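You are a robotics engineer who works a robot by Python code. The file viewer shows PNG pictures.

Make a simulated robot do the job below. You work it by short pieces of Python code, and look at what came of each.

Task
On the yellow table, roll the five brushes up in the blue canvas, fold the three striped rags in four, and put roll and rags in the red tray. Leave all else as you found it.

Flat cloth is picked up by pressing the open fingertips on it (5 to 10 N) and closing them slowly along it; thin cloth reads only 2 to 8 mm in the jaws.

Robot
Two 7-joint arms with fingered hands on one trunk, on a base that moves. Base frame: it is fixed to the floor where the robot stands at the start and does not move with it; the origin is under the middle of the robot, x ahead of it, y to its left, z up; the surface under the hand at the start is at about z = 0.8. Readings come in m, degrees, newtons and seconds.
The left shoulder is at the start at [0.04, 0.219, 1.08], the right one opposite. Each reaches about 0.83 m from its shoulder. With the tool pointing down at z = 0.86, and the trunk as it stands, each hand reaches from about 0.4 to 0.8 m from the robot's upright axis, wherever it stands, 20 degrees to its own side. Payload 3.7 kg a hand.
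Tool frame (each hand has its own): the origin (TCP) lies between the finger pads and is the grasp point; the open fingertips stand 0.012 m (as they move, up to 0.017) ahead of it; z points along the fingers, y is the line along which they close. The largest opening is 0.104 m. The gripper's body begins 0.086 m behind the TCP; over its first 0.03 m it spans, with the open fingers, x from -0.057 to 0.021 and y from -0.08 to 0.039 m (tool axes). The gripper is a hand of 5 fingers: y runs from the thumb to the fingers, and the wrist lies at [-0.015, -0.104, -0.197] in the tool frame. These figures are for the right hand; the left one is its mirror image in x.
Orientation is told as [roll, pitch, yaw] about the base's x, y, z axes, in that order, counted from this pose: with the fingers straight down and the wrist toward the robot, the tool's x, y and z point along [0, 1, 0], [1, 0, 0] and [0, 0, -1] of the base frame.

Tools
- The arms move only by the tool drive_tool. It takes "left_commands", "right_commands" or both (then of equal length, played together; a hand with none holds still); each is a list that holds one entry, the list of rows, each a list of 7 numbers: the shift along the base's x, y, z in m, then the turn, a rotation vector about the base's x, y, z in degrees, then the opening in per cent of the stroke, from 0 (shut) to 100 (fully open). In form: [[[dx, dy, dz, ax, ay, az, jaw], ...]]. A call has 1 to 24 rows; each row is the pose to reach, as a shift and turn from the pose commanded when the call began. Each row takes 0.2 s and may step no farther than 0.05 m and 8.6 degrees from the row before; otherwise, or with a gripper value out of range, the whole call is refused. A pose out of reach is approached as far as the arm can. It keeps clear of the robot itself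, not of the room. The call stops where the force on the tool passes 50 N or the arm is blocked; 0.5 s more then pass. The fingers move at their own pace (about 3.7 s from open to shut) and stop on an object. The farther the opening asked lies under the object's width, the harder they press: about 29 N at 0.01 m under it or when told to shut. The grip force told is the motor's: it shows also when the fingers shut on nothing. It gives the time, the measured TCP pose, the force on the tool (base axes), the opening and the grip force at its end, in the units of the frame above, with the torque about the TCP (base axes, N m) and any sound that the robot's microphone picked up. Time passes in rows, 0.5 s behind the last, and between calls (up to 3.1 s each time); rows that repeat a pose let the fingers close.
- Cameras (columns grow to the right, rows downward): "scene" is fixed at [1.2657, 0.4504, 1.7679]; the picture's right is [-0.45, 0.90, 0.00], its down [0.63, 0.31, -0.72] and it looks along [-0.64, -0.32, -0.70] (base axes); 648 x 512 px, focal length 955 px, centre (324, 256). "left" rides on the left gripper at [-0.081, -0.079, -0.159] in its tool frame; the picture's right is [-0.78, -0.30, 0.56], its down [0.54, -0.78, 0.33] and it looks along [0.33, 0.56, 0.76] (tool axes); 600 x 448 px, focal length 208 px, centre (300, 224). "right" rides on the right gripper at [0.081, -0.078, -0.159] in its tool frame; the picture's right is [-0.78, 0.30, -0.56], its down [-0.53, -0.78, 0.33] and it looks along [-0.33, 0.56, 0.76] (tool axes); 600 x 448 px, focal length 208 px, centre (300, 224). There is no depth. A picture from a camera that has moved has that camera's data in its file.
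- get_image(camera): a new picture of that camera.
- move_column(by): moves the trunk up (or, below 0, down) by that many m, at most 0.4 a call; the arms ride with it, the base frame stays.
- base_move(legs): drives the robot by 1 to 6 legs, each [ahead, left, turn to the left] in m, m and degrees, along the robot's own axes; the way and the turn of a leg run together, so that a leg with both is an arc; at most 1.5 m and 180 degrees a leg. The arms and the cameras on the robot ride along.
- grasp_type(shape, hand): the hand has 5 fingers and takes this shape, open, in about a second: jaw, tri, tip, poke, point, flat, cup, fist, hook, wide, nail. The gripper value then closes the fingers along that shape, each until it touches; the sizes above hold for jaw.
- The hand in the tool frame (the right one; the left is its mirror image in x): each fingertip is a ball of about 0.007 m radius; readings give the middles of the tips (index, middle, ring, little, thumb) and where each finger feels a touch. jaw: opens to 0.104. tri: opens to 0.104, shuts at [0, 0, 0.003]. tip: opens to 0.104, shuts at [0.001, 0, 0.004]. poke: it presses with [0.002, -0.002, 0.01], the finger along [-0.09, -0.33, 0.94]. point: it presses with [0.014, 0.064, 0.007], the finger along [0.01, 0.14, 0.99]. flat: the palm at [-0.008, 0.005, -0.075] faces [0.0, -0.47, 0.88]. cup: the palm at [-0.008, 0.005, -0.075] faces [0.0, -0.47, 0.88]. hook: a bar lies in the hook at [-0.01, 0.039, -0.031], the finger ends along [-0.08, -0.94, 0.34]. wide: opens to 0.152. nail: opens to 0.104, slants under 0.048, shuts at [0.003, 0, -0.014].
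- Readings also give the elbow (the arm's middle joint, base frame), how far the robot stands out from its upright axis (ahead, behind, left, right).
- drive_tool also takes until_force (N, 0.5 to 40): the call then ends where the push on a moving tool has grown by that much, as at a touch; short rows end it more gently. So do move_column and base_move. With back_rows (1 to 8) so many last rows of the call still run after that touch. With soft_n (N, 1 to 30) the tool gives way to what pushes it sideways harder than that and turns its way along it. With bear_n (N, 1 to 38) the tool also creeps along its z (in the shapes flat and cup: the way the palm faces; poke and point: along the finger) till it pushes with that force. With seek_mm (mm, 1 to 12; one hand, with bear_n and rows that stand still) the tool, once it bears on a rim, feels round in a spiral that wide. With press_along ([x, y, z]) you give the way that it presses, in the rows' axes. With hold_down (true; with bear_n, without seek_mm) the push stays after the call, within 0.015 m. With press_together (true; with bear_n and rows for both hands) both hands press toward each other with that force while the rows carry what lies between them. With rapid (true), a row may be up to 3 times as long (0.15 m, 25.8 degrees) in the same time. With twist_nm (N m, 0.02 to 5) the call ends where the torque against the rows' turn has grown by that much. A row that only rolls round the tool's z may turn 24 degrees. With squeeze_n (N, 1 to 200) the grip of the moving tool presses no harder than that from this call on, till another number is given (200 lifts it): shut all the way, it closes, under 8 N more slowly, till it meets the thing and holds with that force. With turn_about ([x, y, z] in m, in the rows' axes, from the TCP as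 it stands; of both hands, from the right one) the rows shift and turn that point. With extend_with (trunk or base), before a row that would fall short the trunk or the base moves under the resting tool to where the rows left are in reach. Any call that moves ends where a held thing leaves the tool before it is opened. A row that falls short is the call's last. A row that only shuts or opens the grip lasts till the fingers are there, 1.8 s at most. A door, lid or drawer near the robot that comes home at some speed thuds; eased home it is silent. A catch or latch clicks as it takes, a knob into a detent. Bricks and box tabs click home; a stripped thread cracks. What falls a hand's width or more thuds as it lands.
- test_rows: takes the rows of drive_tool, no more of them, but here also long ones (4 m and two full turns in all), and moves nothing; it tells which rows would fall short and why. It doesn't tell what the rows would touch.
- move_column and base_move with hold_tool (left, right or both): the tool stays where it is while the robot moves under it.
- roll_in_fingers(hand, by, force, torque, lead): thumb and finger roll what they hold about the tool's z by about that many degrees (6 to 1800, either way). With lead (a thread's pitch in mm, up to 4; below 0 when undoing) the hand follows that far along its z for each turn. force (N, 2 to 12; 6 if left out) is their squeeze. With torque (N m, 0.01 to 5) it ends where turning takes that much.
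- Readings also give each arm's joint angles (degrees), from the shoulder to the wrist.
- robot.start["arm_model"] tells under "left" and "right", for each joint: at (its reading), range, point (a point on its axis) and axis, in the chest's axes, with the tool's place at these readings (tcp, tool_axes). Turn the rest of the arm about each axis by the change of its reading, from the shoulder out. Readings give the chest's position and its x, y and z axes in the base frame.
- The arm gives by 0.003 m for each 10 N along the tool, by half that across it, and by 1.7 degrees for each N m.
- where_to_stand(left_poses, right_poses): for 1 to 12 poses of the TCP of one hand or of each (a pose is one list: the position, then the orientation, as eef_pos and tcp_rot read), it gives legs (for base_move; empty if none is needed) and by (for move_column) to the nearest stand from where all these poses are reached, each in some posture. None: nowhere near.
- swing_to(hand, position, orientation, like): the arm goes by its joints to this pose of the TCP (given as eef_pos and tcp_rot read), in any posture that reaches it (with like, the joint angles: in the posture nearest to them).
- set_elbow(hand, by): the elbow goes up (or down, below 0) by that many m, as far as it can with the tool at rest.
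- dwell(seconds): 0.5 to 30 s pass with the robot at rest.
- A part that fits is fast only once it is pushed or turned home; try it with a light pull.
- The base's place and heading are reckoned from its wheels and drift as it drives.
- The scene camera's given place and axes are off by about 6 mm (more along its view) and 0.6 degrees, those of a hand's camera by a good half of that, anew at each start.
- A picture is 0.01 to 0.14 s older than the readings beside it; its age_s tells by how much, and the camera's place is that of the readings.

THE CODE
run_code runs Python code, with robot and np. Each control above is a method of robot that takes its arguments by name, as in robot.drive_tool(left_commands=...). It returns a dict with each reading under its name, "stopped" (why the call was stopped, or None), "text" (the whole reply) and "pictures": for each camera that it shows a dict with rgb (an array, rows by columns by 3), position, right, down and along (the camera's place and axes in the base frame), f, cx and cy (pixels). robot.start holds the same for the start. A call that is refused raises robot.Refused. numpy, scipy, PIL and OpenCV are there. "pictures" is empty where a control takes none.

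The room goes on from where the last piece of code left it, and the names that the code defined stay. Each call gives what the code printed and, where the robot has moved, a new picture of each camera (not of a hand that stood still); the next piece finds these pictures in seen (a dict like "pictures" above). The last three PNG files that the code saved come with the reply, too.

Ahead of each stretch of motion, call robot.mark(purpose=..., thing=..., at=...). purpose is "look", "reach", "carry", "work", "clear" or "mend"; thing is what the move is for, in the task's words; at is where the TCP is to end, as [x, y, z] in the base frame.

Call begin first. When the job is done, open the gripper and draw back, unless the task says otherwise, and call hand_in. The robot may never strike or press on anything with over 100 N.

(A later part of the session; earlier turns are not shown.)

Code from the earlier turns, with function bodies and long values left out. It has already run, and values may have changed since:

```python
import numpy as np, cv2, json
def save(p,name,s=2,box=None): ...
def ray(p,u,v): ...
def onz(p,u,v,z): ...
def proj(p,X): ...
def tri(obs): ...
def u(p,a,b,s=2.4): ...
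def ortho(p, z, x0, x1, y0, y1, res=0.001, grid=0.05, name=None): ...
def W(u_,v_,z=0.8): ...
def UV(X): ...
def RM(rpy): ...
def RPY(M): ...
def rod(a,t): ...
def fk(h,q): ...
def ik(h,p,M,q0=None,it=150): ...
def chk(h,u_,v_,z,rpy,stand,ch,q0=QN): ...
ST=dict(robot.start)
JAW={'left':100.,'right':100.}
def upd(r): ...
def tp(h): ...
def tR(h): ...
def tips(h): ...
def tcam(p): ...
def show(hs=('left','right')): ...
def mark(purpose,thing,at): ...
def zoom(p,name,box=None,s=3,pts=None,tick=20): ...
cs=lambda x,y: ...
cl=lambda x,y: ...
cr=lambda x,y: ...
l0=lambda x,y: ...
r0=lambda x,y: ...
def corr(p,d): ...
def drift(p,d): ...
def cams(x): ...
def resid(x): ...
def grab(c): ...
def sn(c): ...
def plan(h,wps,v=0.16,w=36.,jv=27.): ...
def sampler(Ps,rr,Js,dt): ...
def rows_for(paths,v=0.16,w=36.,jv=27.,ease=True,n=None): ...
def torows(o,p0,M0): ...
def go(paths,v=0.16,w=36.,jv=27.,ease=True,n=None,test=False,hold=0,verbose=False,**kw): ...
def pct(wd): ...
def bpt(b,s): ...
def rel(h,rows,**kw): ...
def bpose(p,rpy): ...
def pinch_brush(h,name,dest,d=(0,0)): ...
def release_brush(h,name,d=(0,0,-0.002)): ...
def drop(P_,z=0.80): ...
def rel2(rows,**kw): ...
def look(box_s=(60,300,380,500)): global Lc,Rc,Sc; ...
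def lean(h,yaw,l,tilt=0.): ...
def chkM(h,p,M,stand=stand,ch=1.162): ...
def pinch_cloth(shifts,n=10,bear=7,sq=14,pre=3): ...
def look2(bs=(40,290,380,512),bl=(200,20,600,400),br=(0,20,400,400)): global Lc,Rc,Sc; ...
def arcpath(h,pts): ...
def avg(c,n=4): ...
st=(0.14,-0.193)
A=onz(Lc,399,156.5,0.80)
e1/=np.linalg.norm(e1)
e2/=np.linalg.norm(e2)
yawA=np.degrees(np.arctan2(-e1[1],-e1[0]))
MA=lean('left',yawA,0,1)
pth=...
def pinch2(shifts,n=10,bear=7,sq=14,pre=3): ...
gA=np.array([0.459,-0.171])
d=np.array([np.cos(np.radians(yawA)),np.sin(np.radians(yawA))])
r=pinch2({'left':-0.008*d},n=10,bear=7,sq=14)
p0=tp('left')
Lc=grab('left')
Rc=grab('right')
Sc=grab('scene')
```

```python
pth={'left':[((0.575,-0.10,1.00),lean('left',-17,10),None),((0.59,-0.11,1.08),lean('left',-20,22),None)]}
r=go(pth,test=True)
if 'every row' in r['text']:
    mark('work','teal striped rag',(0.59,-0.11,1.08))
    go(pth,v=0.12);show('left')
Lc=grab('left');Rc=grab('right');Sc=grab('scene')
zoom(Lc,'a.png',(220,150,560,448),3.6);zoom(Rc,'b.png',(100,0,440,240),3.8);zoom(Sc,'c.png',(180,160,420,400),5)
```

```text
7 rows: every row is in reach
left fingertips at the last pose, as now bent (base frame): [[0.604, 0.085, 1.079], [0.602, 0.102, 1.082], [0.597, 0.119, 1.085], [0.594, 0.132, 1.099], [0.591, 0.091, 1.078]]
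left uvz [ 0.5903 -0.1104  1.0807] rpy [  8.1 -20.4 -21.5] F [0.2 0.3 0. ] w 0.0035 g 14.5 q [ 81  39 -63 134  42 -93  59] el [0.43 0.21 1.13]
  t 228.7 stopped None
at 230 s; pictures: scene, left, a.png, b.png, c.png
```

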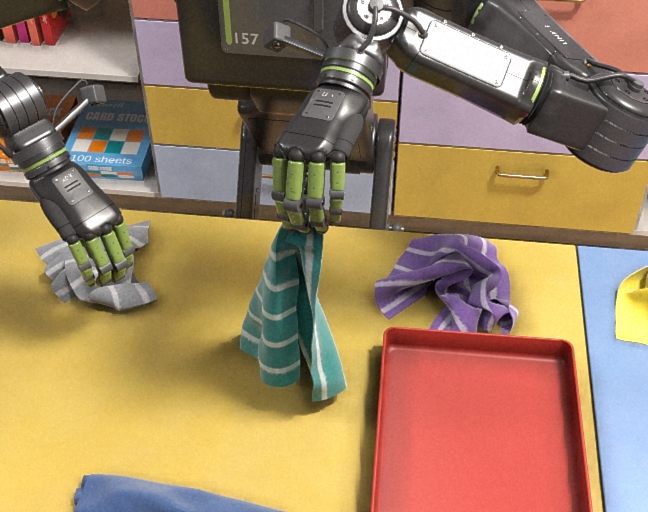

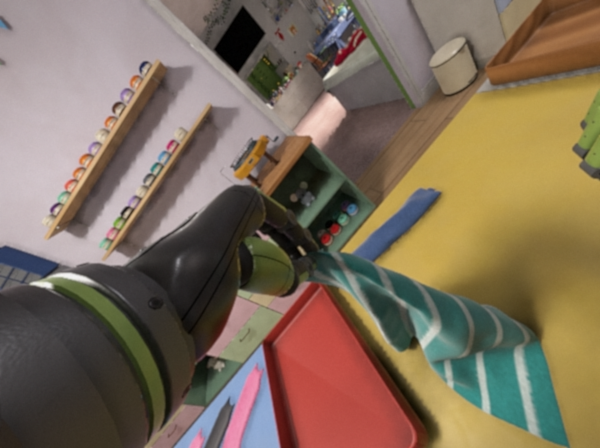

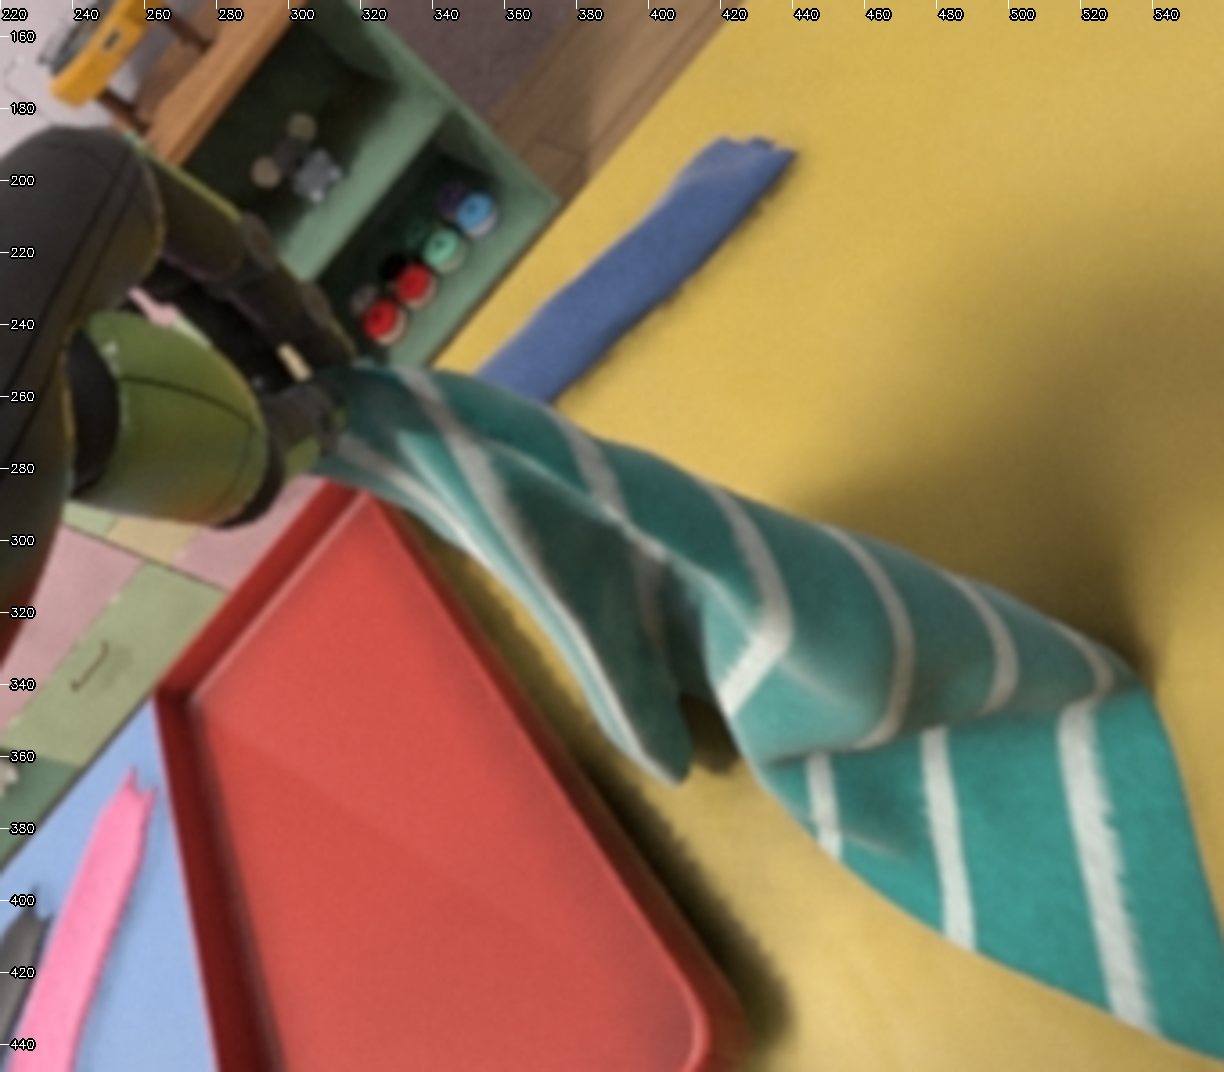

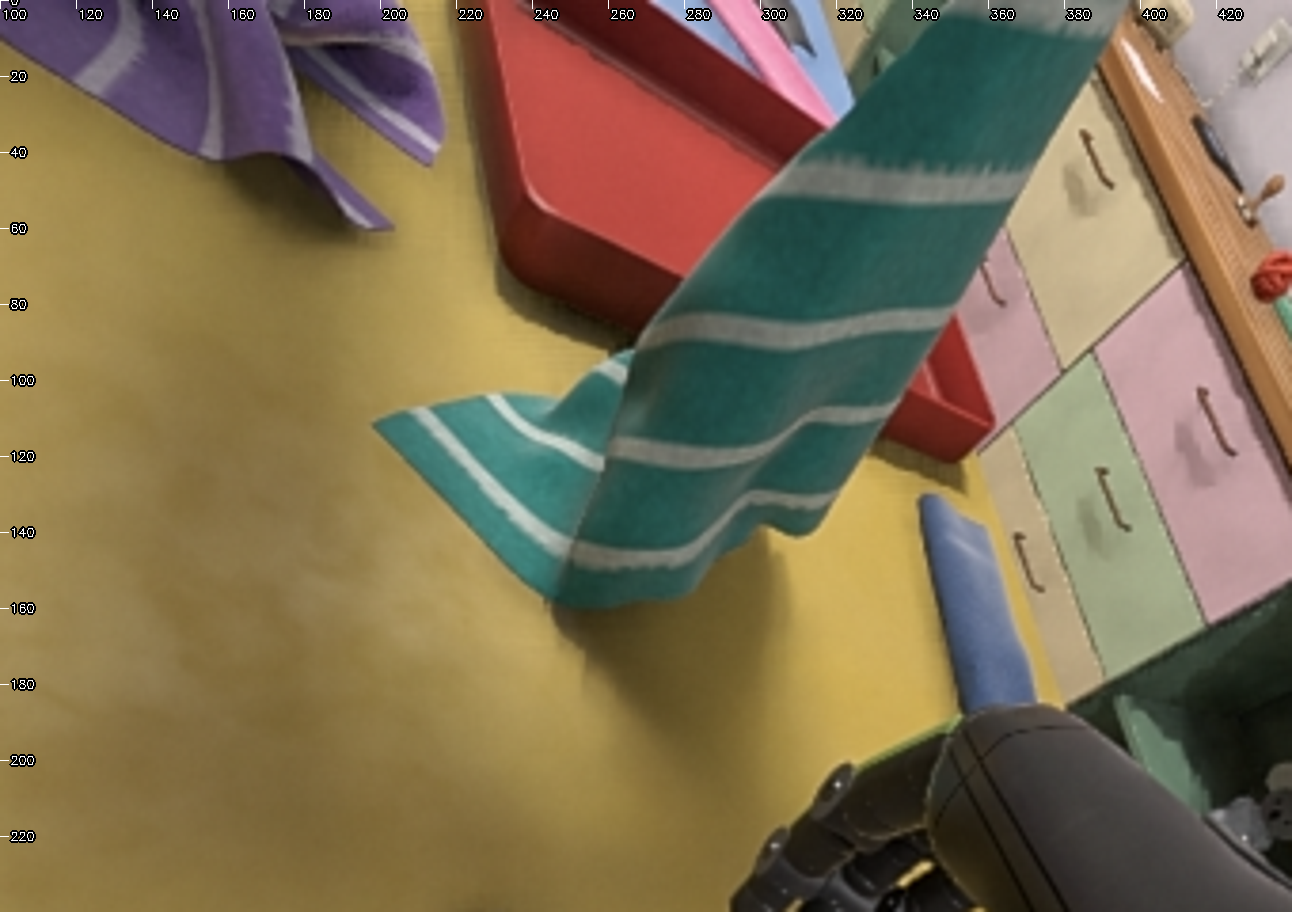

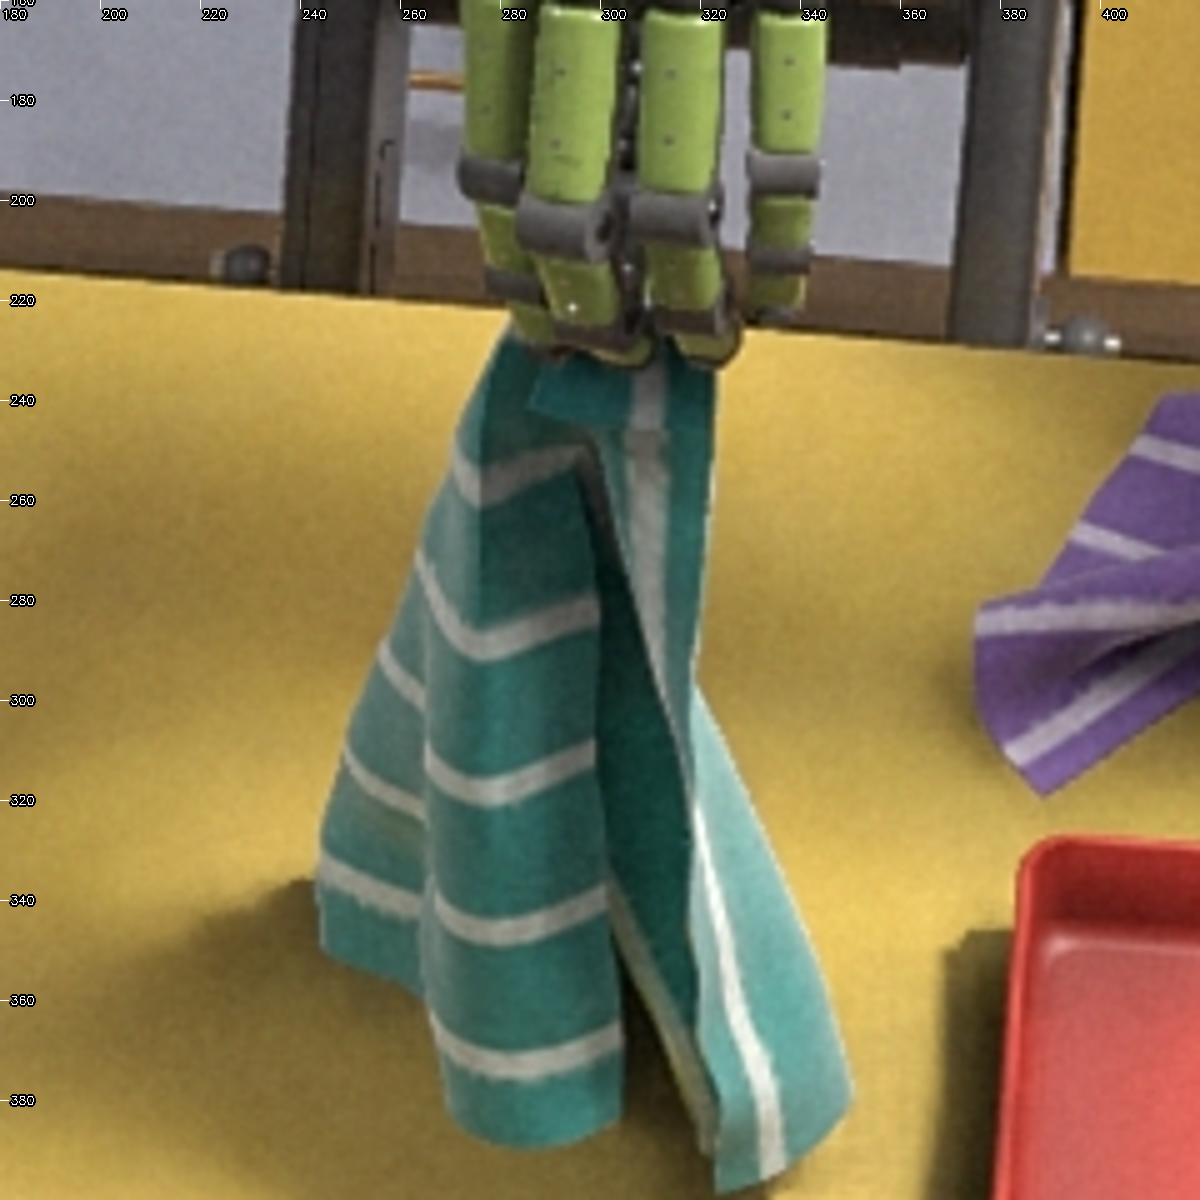

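```python
for z in (1.12,1.15):
  for yaw,l,t in [(-85,0,22),(-85,10,30),(-70,10,25),(-90,0,40)]:
    print(z,yaw,l,t,chkM('left',(0.60,-0.11,z),lean('left',yaw,l,t),st))
for roll in (55,70):
  for yaw in (-20,0,20,40):
    print(roll,yaw,chkM('right',(0.60,-0.16,0.92),RM([roll,0,yaw]),st),'|',chkM('right',(0.60,-0.28,0.95),RM([roll,0,yaw]),st))
Rc=grab('right');Sc=grab('scene');Lc=grab('left')
for nm,s,r_ in [('fold',(244,337),(243,157)),('tube',(269,381),(311,141)),('s6',(266,364),(300,131)),('s5',(266,338),(308,108)),('s4',(265,312),(325,85))]:
    print(nm,tri([(Sc,*s),(Rc,*r_)]))
print('C',onz(Rc,197.5,111.5,0.80))
print('Bfold',tri([(Sc,350,378),(Lc,409,367)]))
```

```text
1.12 -85 0 22 ok 0.000 [ 72  41 -44  97 112 -75 -32] el [0.42 0.22 1.1 ]
1.12 -85 10 30 ok 0.000 [ 64  45 -39 103 113 -65 -42] el [0.39 0.24 1.08]
1.12 -70 10 25 ok 0.000 [ 68  52 -46 115  98 -55 -19] el [0.38 0.27 1.1 ]
1.12 -90 0 40 ok 0.000 [ 58  39 -32  94 122 -72 -46] el [0.4  0.22 1.04]
1.15 -85 0 22 ok 0.000 [ 76  40 -44  95 113 -77 -30] el [0.43 0.22 1.12]
1.15 -85 10 30 ok 0.000 [ 68  44 -38 102 114 -68 -39] el [0.4  0.24 1.09]
1.15 -70 10 25 ok 0.000 [ 72  50 -44 113  99 -58 -17] el [0.39 0.26 1.11]
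1.15 -90 0 40 ok 0.000 [ 62  38 -31  93 122 -73 -42] el [0.41 0.21 1.06]
55 -20 ok 0.000 [ 28  24 -53 123   2 -65 107] el [ 0.33 -0.53  0.91] | ok 0.000 [ 27  49 -43 131  20 -55 107] el [ 0.29 -0.64  0.97]
55 0 ok 0.000 [ 35  33 -53 116  33 -47  86] el [ 0.35 -0.57  0.95] | ok 0.000 [ 37  56 -49 120  57 -35  75] el [ 0.3  -0.67  1.02]
55 20 ok 0.000 [ 44  35 -56 103  74 -40  46] el [ 0.37 -0.58  0.98] | ok 0.000 [ 42  52 -47 105  99 -44  27] el [ 0.33 -0.65  1.02]
55 40 ok 0.000 [ 49  27 -52  85 100 -57  12] el [ 0.4  -0.54  0.98] | ok 0.000 [ 48  41 -45  87 113 -67   4] el [ 0.37 -0.61  1.01]
70 -20 ok 0.000 [ 12  20 -41 120  -2 -44 103] el [ 0.26 -0.51  0.87] | ok 0.000 [  9  43 -29 128  18 -37 104] el [ 0.23 -0.62  0.93]
70 0 ok 0.000 [ 25  32 -46 112  40 -30  79] el [ 0.31 -0.57  0.92] | ok 0.000 [ 29  57 -47 115  75 -18  61] el [ 0.28 -0.67  1.01]
70 20 ok 0.000 [ 36  33 -49  97  95 -35  28] el [ 0.35 -0.57  0.95] | ok 0.000 [ 31  47 -37  99 114 -46  15] el [ 0.31 -0.63  0.98]
70 40 ok 0.000 [ 43  23 -45  77 111 -62   5] el [ 0.39 -0.52  0.95] | ok 0.000 [ 42  36 -38  79 120 -72   1] el [ 0.37 -0.59  0.98]
fold (array([ 0.5105, -0.206 ,  0.7894]), array([0.0029, 0.0029]))
tube (array([ 0.6223, -0.1617,  0.8313]), array([0.0095, 0.0095]))
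s6 (array([ 0.5962, -0.1628,  0.8385]), array([0.0017, 0.0017]))
s5 (array([ 0.5856, -0.16  ,  0.879 ]), array([0.0017, 0.0017]))
s4 (array([ 0.5823, -0.1606,  0.9217]), array([0.0008, 0.0008]))
C [ 0.44464708 -0.14875321  0.8       ]
Bfold (array([ 0.5813, -0.0558,  0.8111]), array([0.0013, 0.0013]))
at 234 s; pictures: none, as the robot has not moved
```

```python
pth={'left':[((0.595,-0.11,1.125),lean('left',-45,10,10),None),((0.60,-0.11,1.15),lean('left',-85,0,22),None)],
     'right':[((0.55,-0.36,0.93),RM([28,0,28]),pct(0.05)),((0.59,-0.30,0.96),RM([56,0,0]),pct(0.065))]}
r=go(pth,test=True)
if 'every row' in r['text']:
    mark('reach','teal striped rag',(0.59,-0.17,0.92))
    go(pth,v=0.12,w=30);show()
Lc=grab('left');Rc=grab('right');Sc=grab('scene')
zoom(Lc,'a.png',(220,150,560,448),3.6);zoom(Rc,'b.png',(100,60,440,400),3.5);zoom(Sc,'c.png',(180,160,420,400),5)
```

```text
13 rows: every row is in reach
left fingertips at the last pose, as now bent (base frame): [[0.601, 0.082, 1.15], [0.616, 0.092, 1.15], [0.63, 0.103, 1.151], [0.642, 0.112, 1.163], [0.601, 0.097, 1.147]]
right fingertips at the last pose, as now bent (base frame): [[0.677, -0.075, 0.963], [0.68, -0.083, 0.948], [0.685, -0.095, 0.937], [0.692, -0.112, 0.931], [0.632, -0.095, 0.958]]
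left uvz [ 0.6002 -0.1096  1.1492] rpy [ -0.1 -22.3 -84.8] F [0.  0.1 0.1] w 0.0035 g 13.8 q [ 77  40 -44  95 113 -77 -30] el [0.42 0.22 1.12]
right uvz [ 0.5899 -0.3001  0.9596] rpy [56.   0.2 -0.2] F [ 0.6  0.2 -0.6] w 0.0643 g 0.1 q [ 31  60 -40 123  63 -36  70] el [ 0.28 -0.68  1.02]
  t 237.7 stopped None
at 239 s; pictures: scene, right, left, a.png, b.png, c.png
```

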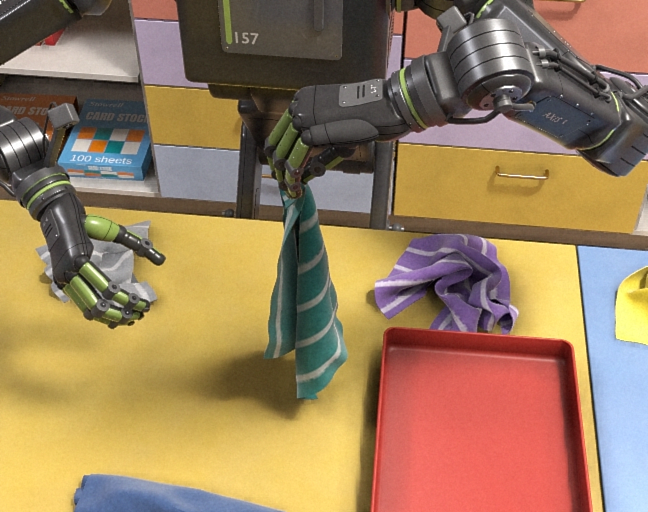

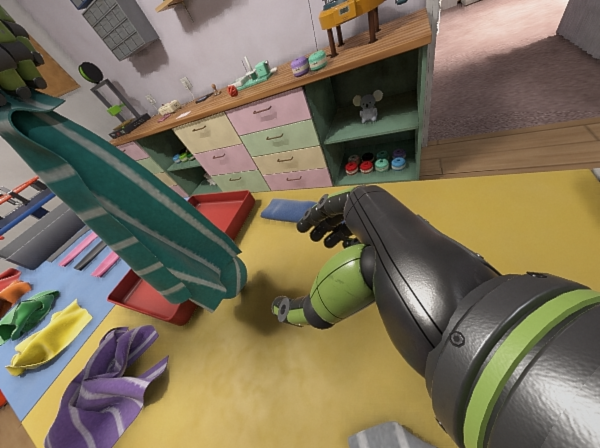

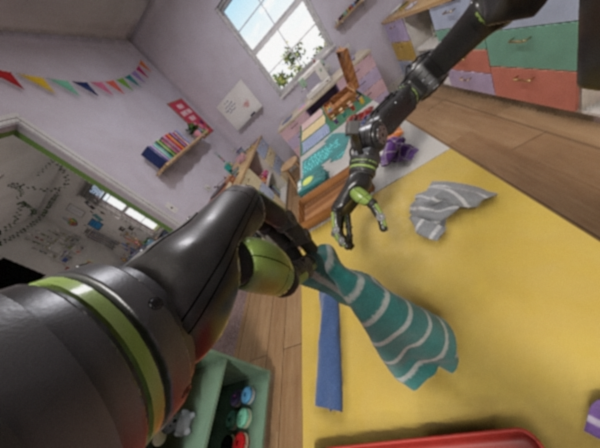

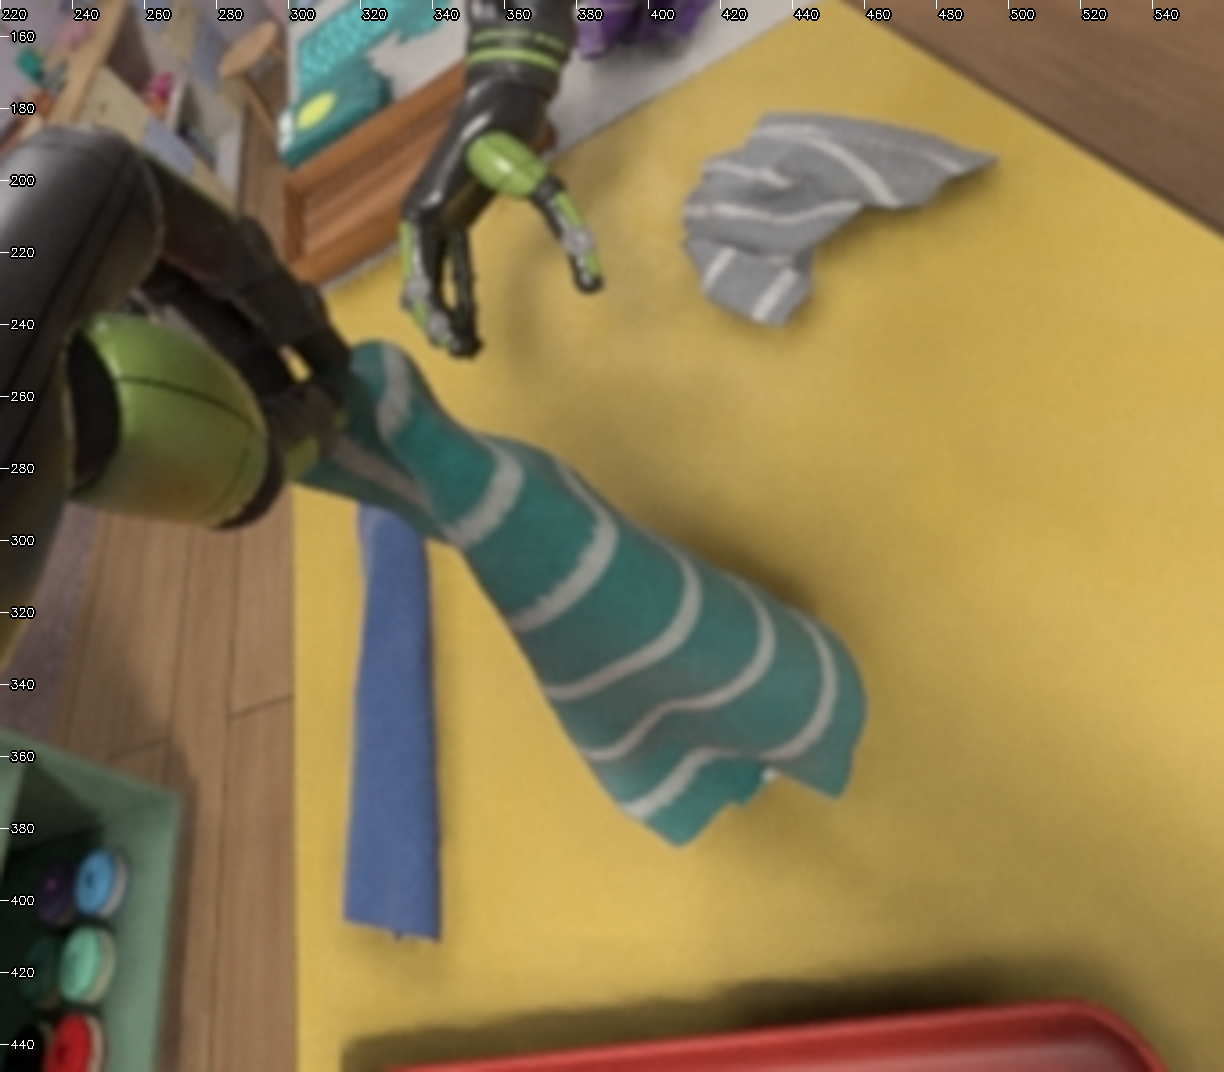

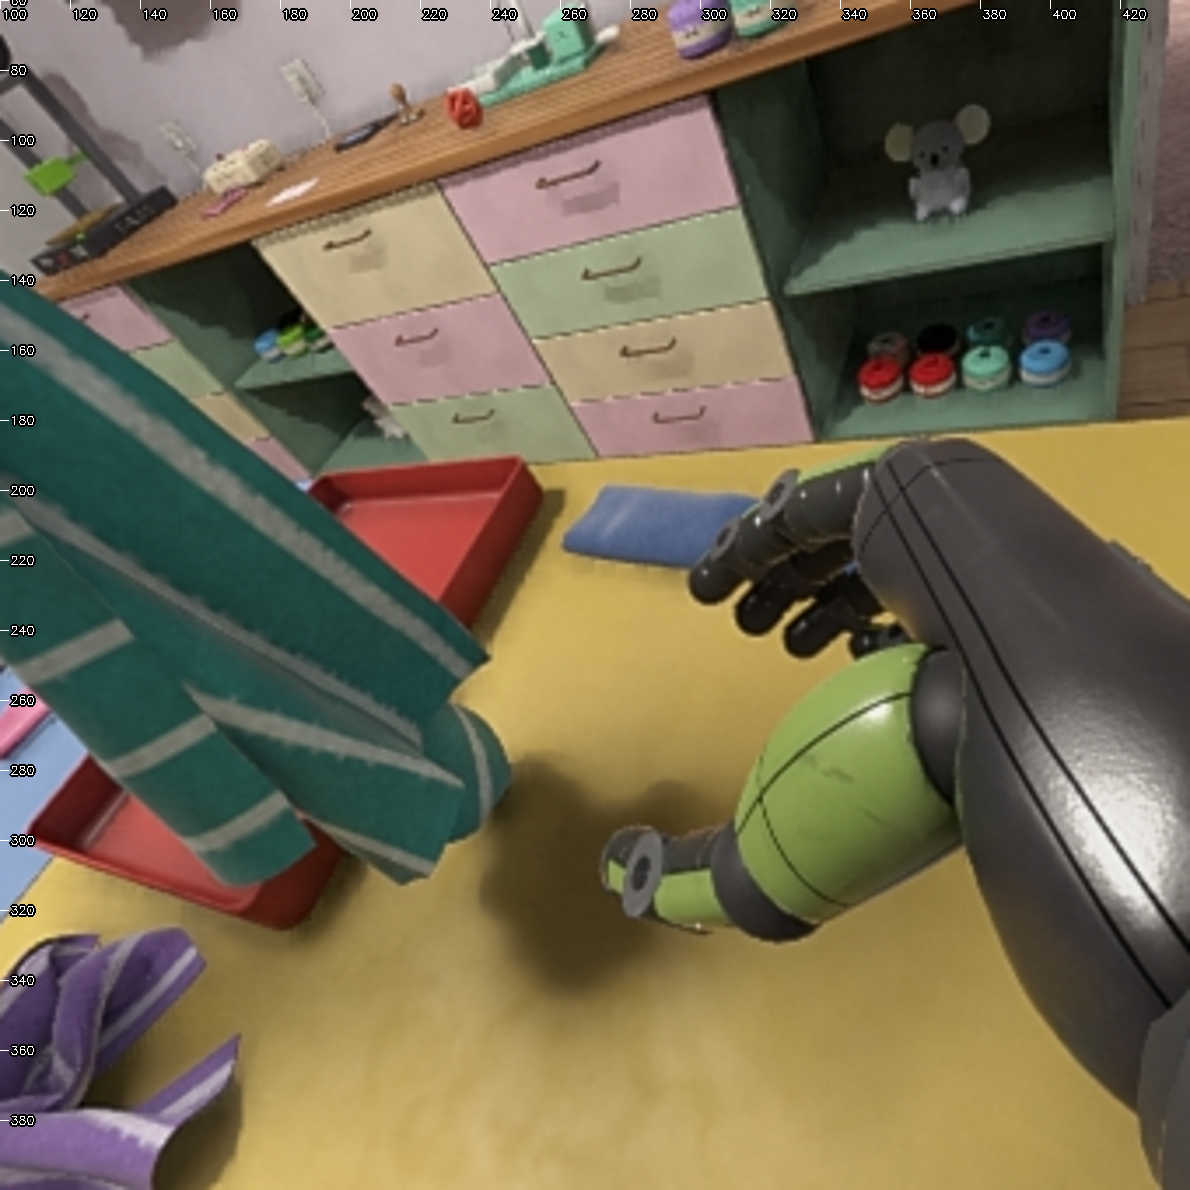

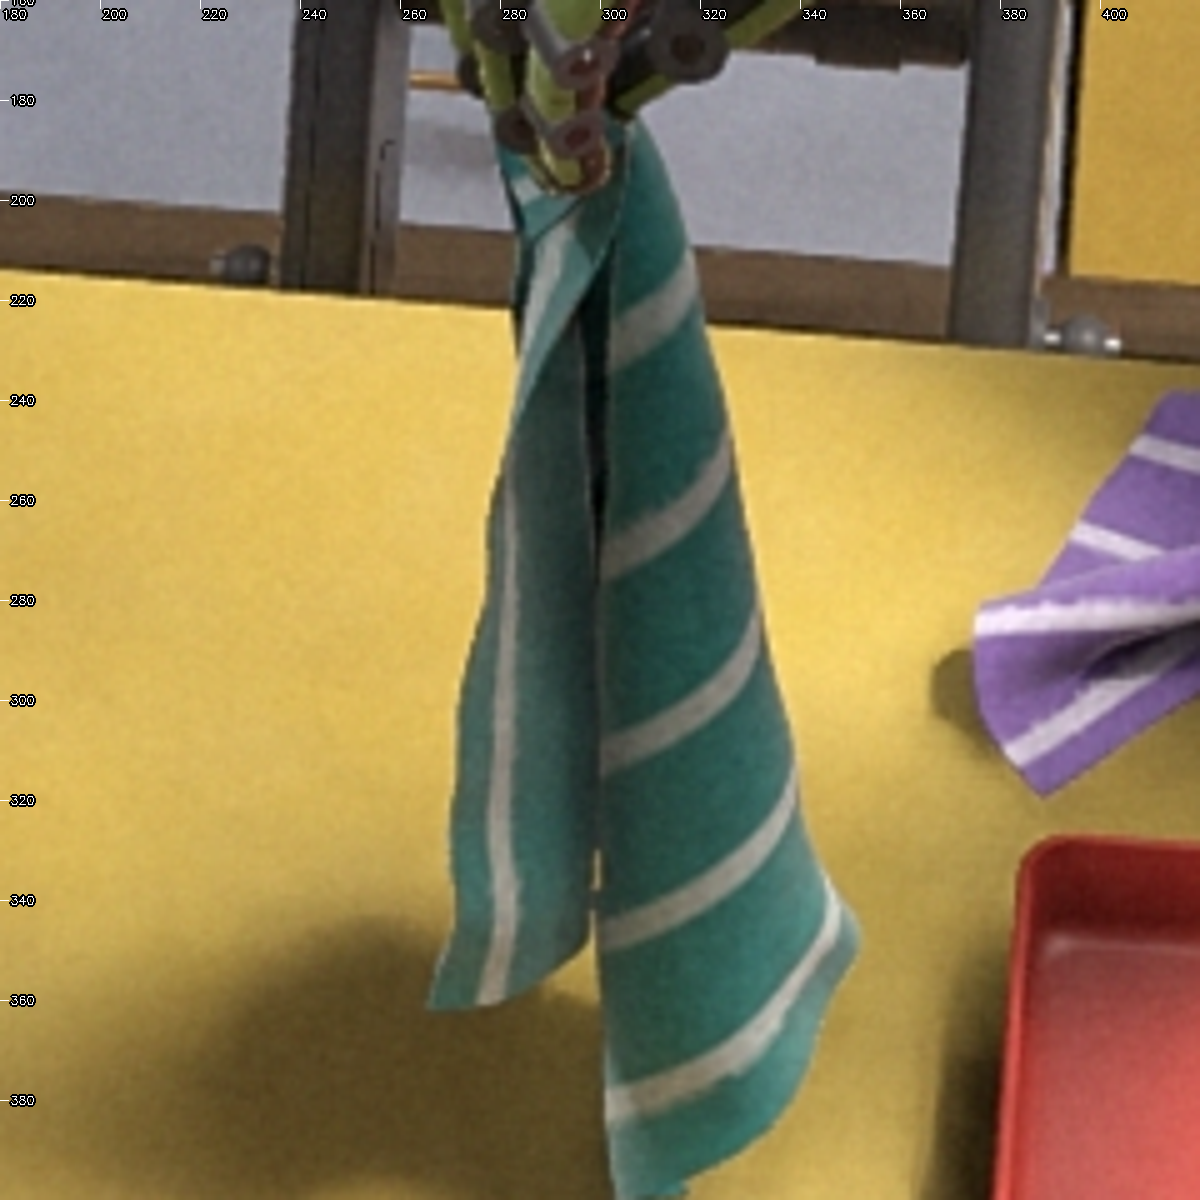

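```python
Lc=avg('left',3);Rc=avg('right',3);Sc=avg('scene',3)
zoom(Rc,'a.png',(0,60,280,340),4.5,tick=20)
zoom(Lc,'b.png',(290,230,480,400),6.5,tick=10)
zoom(Sc,'c.png',(240,290,370,420),8,tick=10)
print('B',tri([(Sc,265.5,362),(Rc,240,248)]))
print('Bs1',tri([(Sc,278,361),(Rc,233,253)]))
print('Bs2',tri([(Sc,297,348),(Rc,220,272)]))
pa=tp('left')
for q in [(190,301),(181,288),(161,266),(137,239),(110,206)]:
    o,d=ray(Rc,*q)
    print(q,[ (round(t,2),(o+d/np.linalg.norm(d)*t).round(3).tolist()) for t in (0.27,0.30,0.33)])
```

```text
B (array([ 0.634 , -0.1537,  0.8898]), array([0.0009, 0.0009]))
Bs1 (array([ 0.6263, -0.1401,  0.8846]), array([0.0007, 0.0007]))
Bs2 (array([ 0.595 , -0.1227,  0.8735]), array([0.0015, 0.0015]))
(190, 301) [(0.27, [0.534, -0.181, 0.944]), (0.3, [0.536, -0.158, 0.925]), (0.33, [0.539, -0.136, 0.905])]
(181, 288) [(0.27, [0.542, -0.172, 0.956]), (0.3, [0.545, -0.148, 0.938]), (0.33, [0.549, -0.125, 0.92])]
(161, 266) [(0.27, [0.553, -0.157, 0.981]), (0.3, [0.558, -0.132, 0.966]), (0.33, [0.562, -0.106, 0.951])]
(137, 239) [(0.27, [0.565, -0.144, 1.012]), (0.3, [0.572, -0.117, 1.001]), (0.33, [0.578, -0.09, 0.989])]
(110, 206) [(0.27, [0.579, -0.135, 1.047]), (0.3, [0.587, -0.107, 1.039]), (0.33, [0.594, -0.079, 1.031])]
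at 241 s; pictures: a.png, b.png, c.png
```

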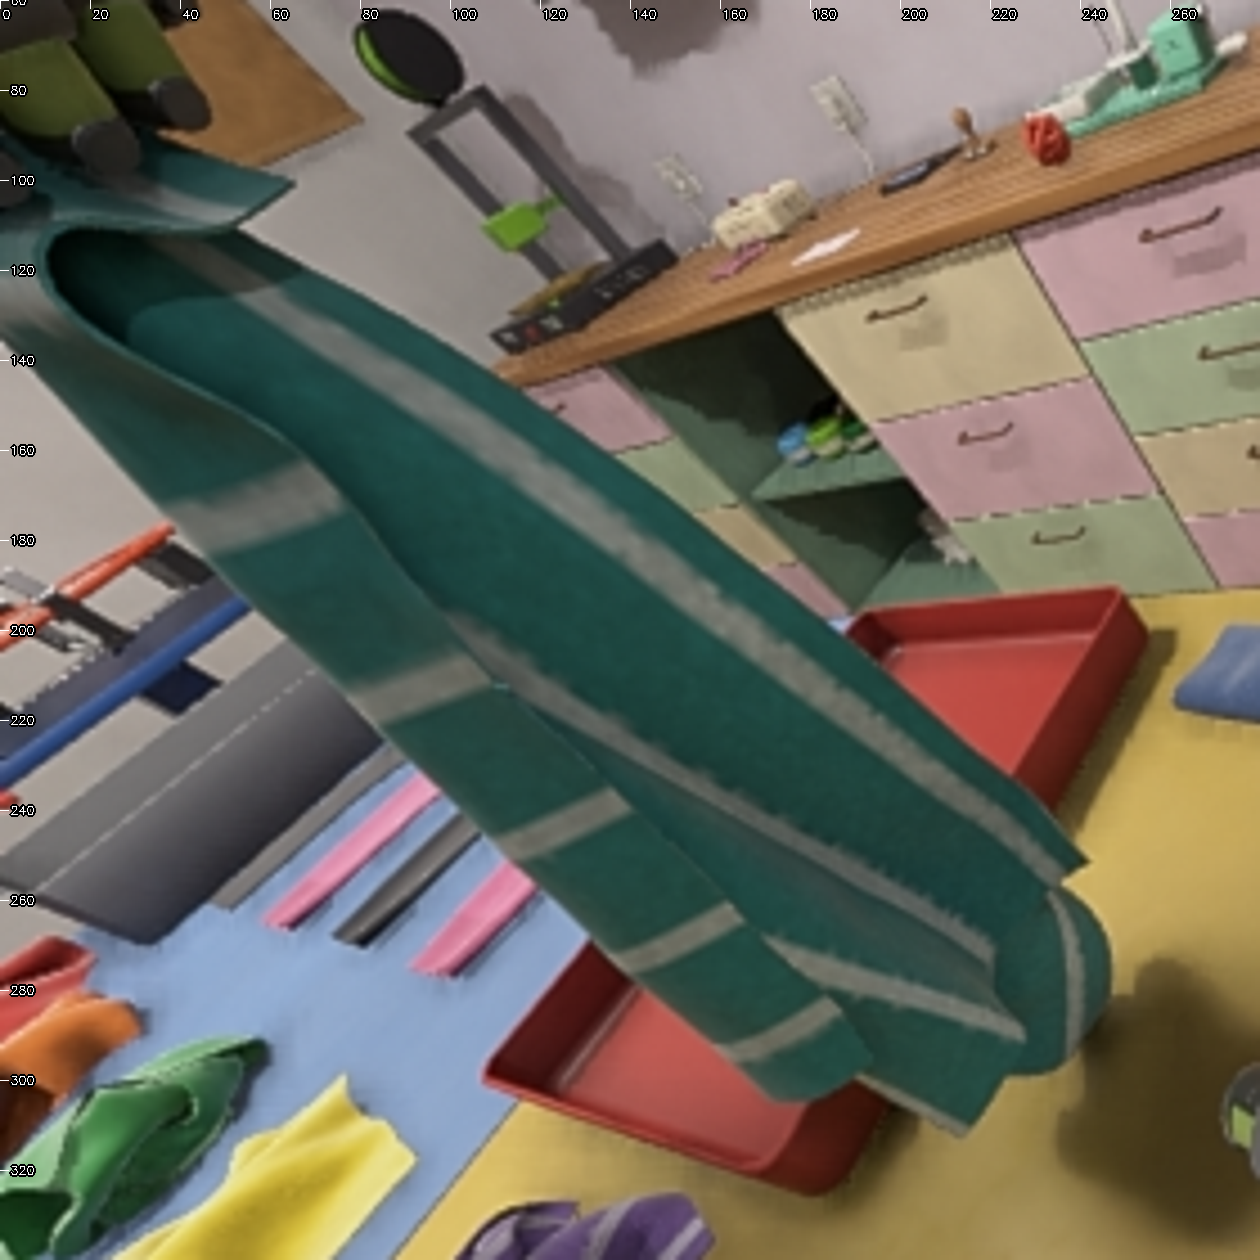

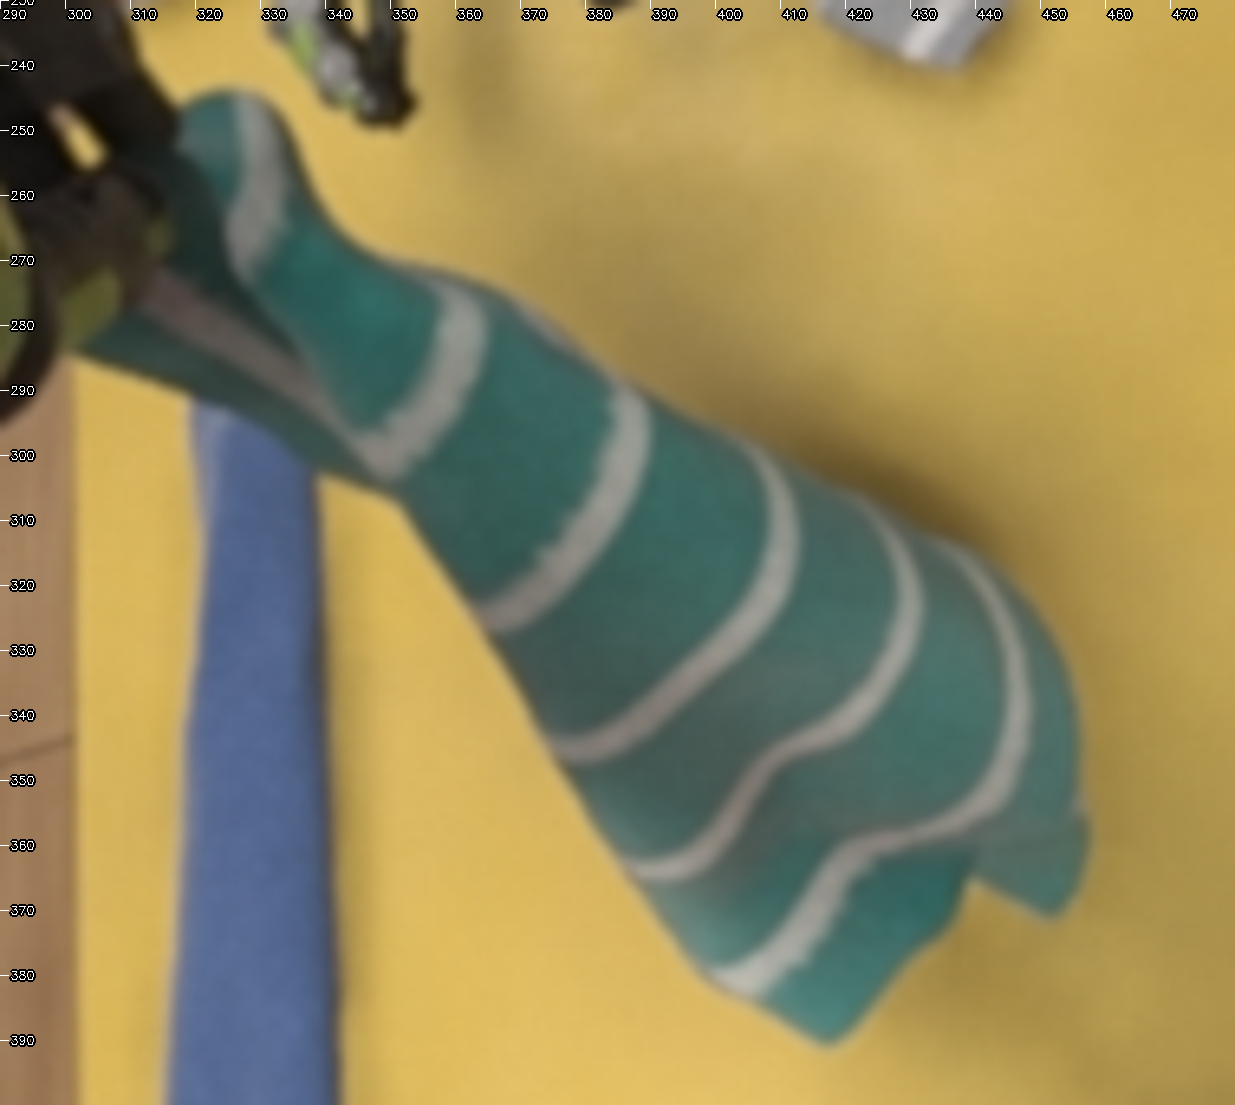

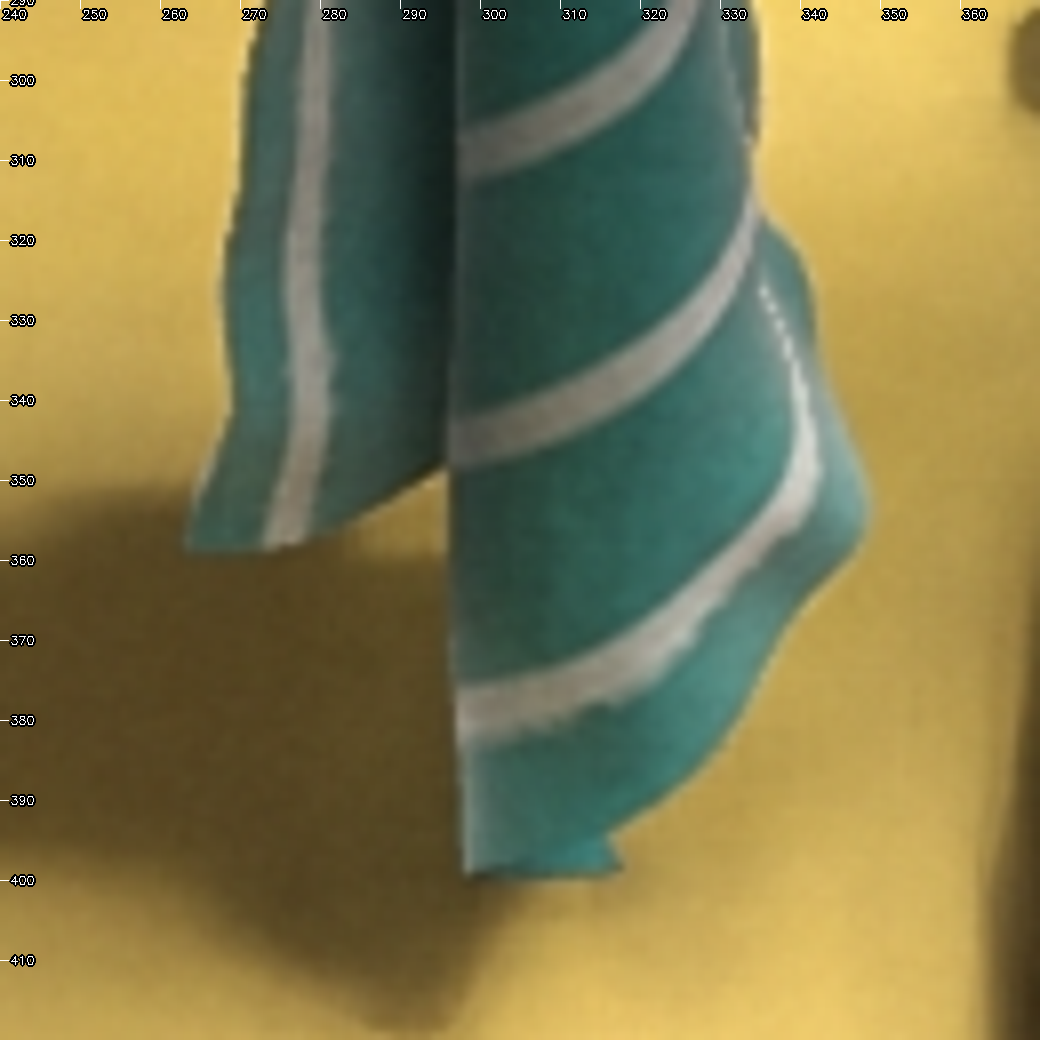

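```python
R_a=grab('right');zoom(R_a,'a.png',(100,200,260,330),7.5,tick=10)
MD=RM([60,0,0])
mark('reach','teal striped rag',(0.535,-0.12,0.92))
go({'right':[((0.545,-0.215,0.945),MD,pct(0.058))]},v=0.10);show('right')
R_b=grab('right');zoom(R_b,'b.png',(140,140,380,350),5,pts=tips('right'),tick=10)
Sc=grab('scene');zoom(Sc,'c.png',(180,260,370,420),6,pts=tips('right'),tick=10)
```

```text
right uvz [ 0.5449 -0.2151  0.9447] rpy [60.  -0.1  0.1] F [ 0.3  0.2 -0.4] w 0.0581 g 0.1 q [ 22  45 -41 130  39 -43  84] el [ 0.28 -0.63  0.95]
  t 242.5 stopped None
at 243 s; pictures: scene, right, a.png, b.png, c.png
```

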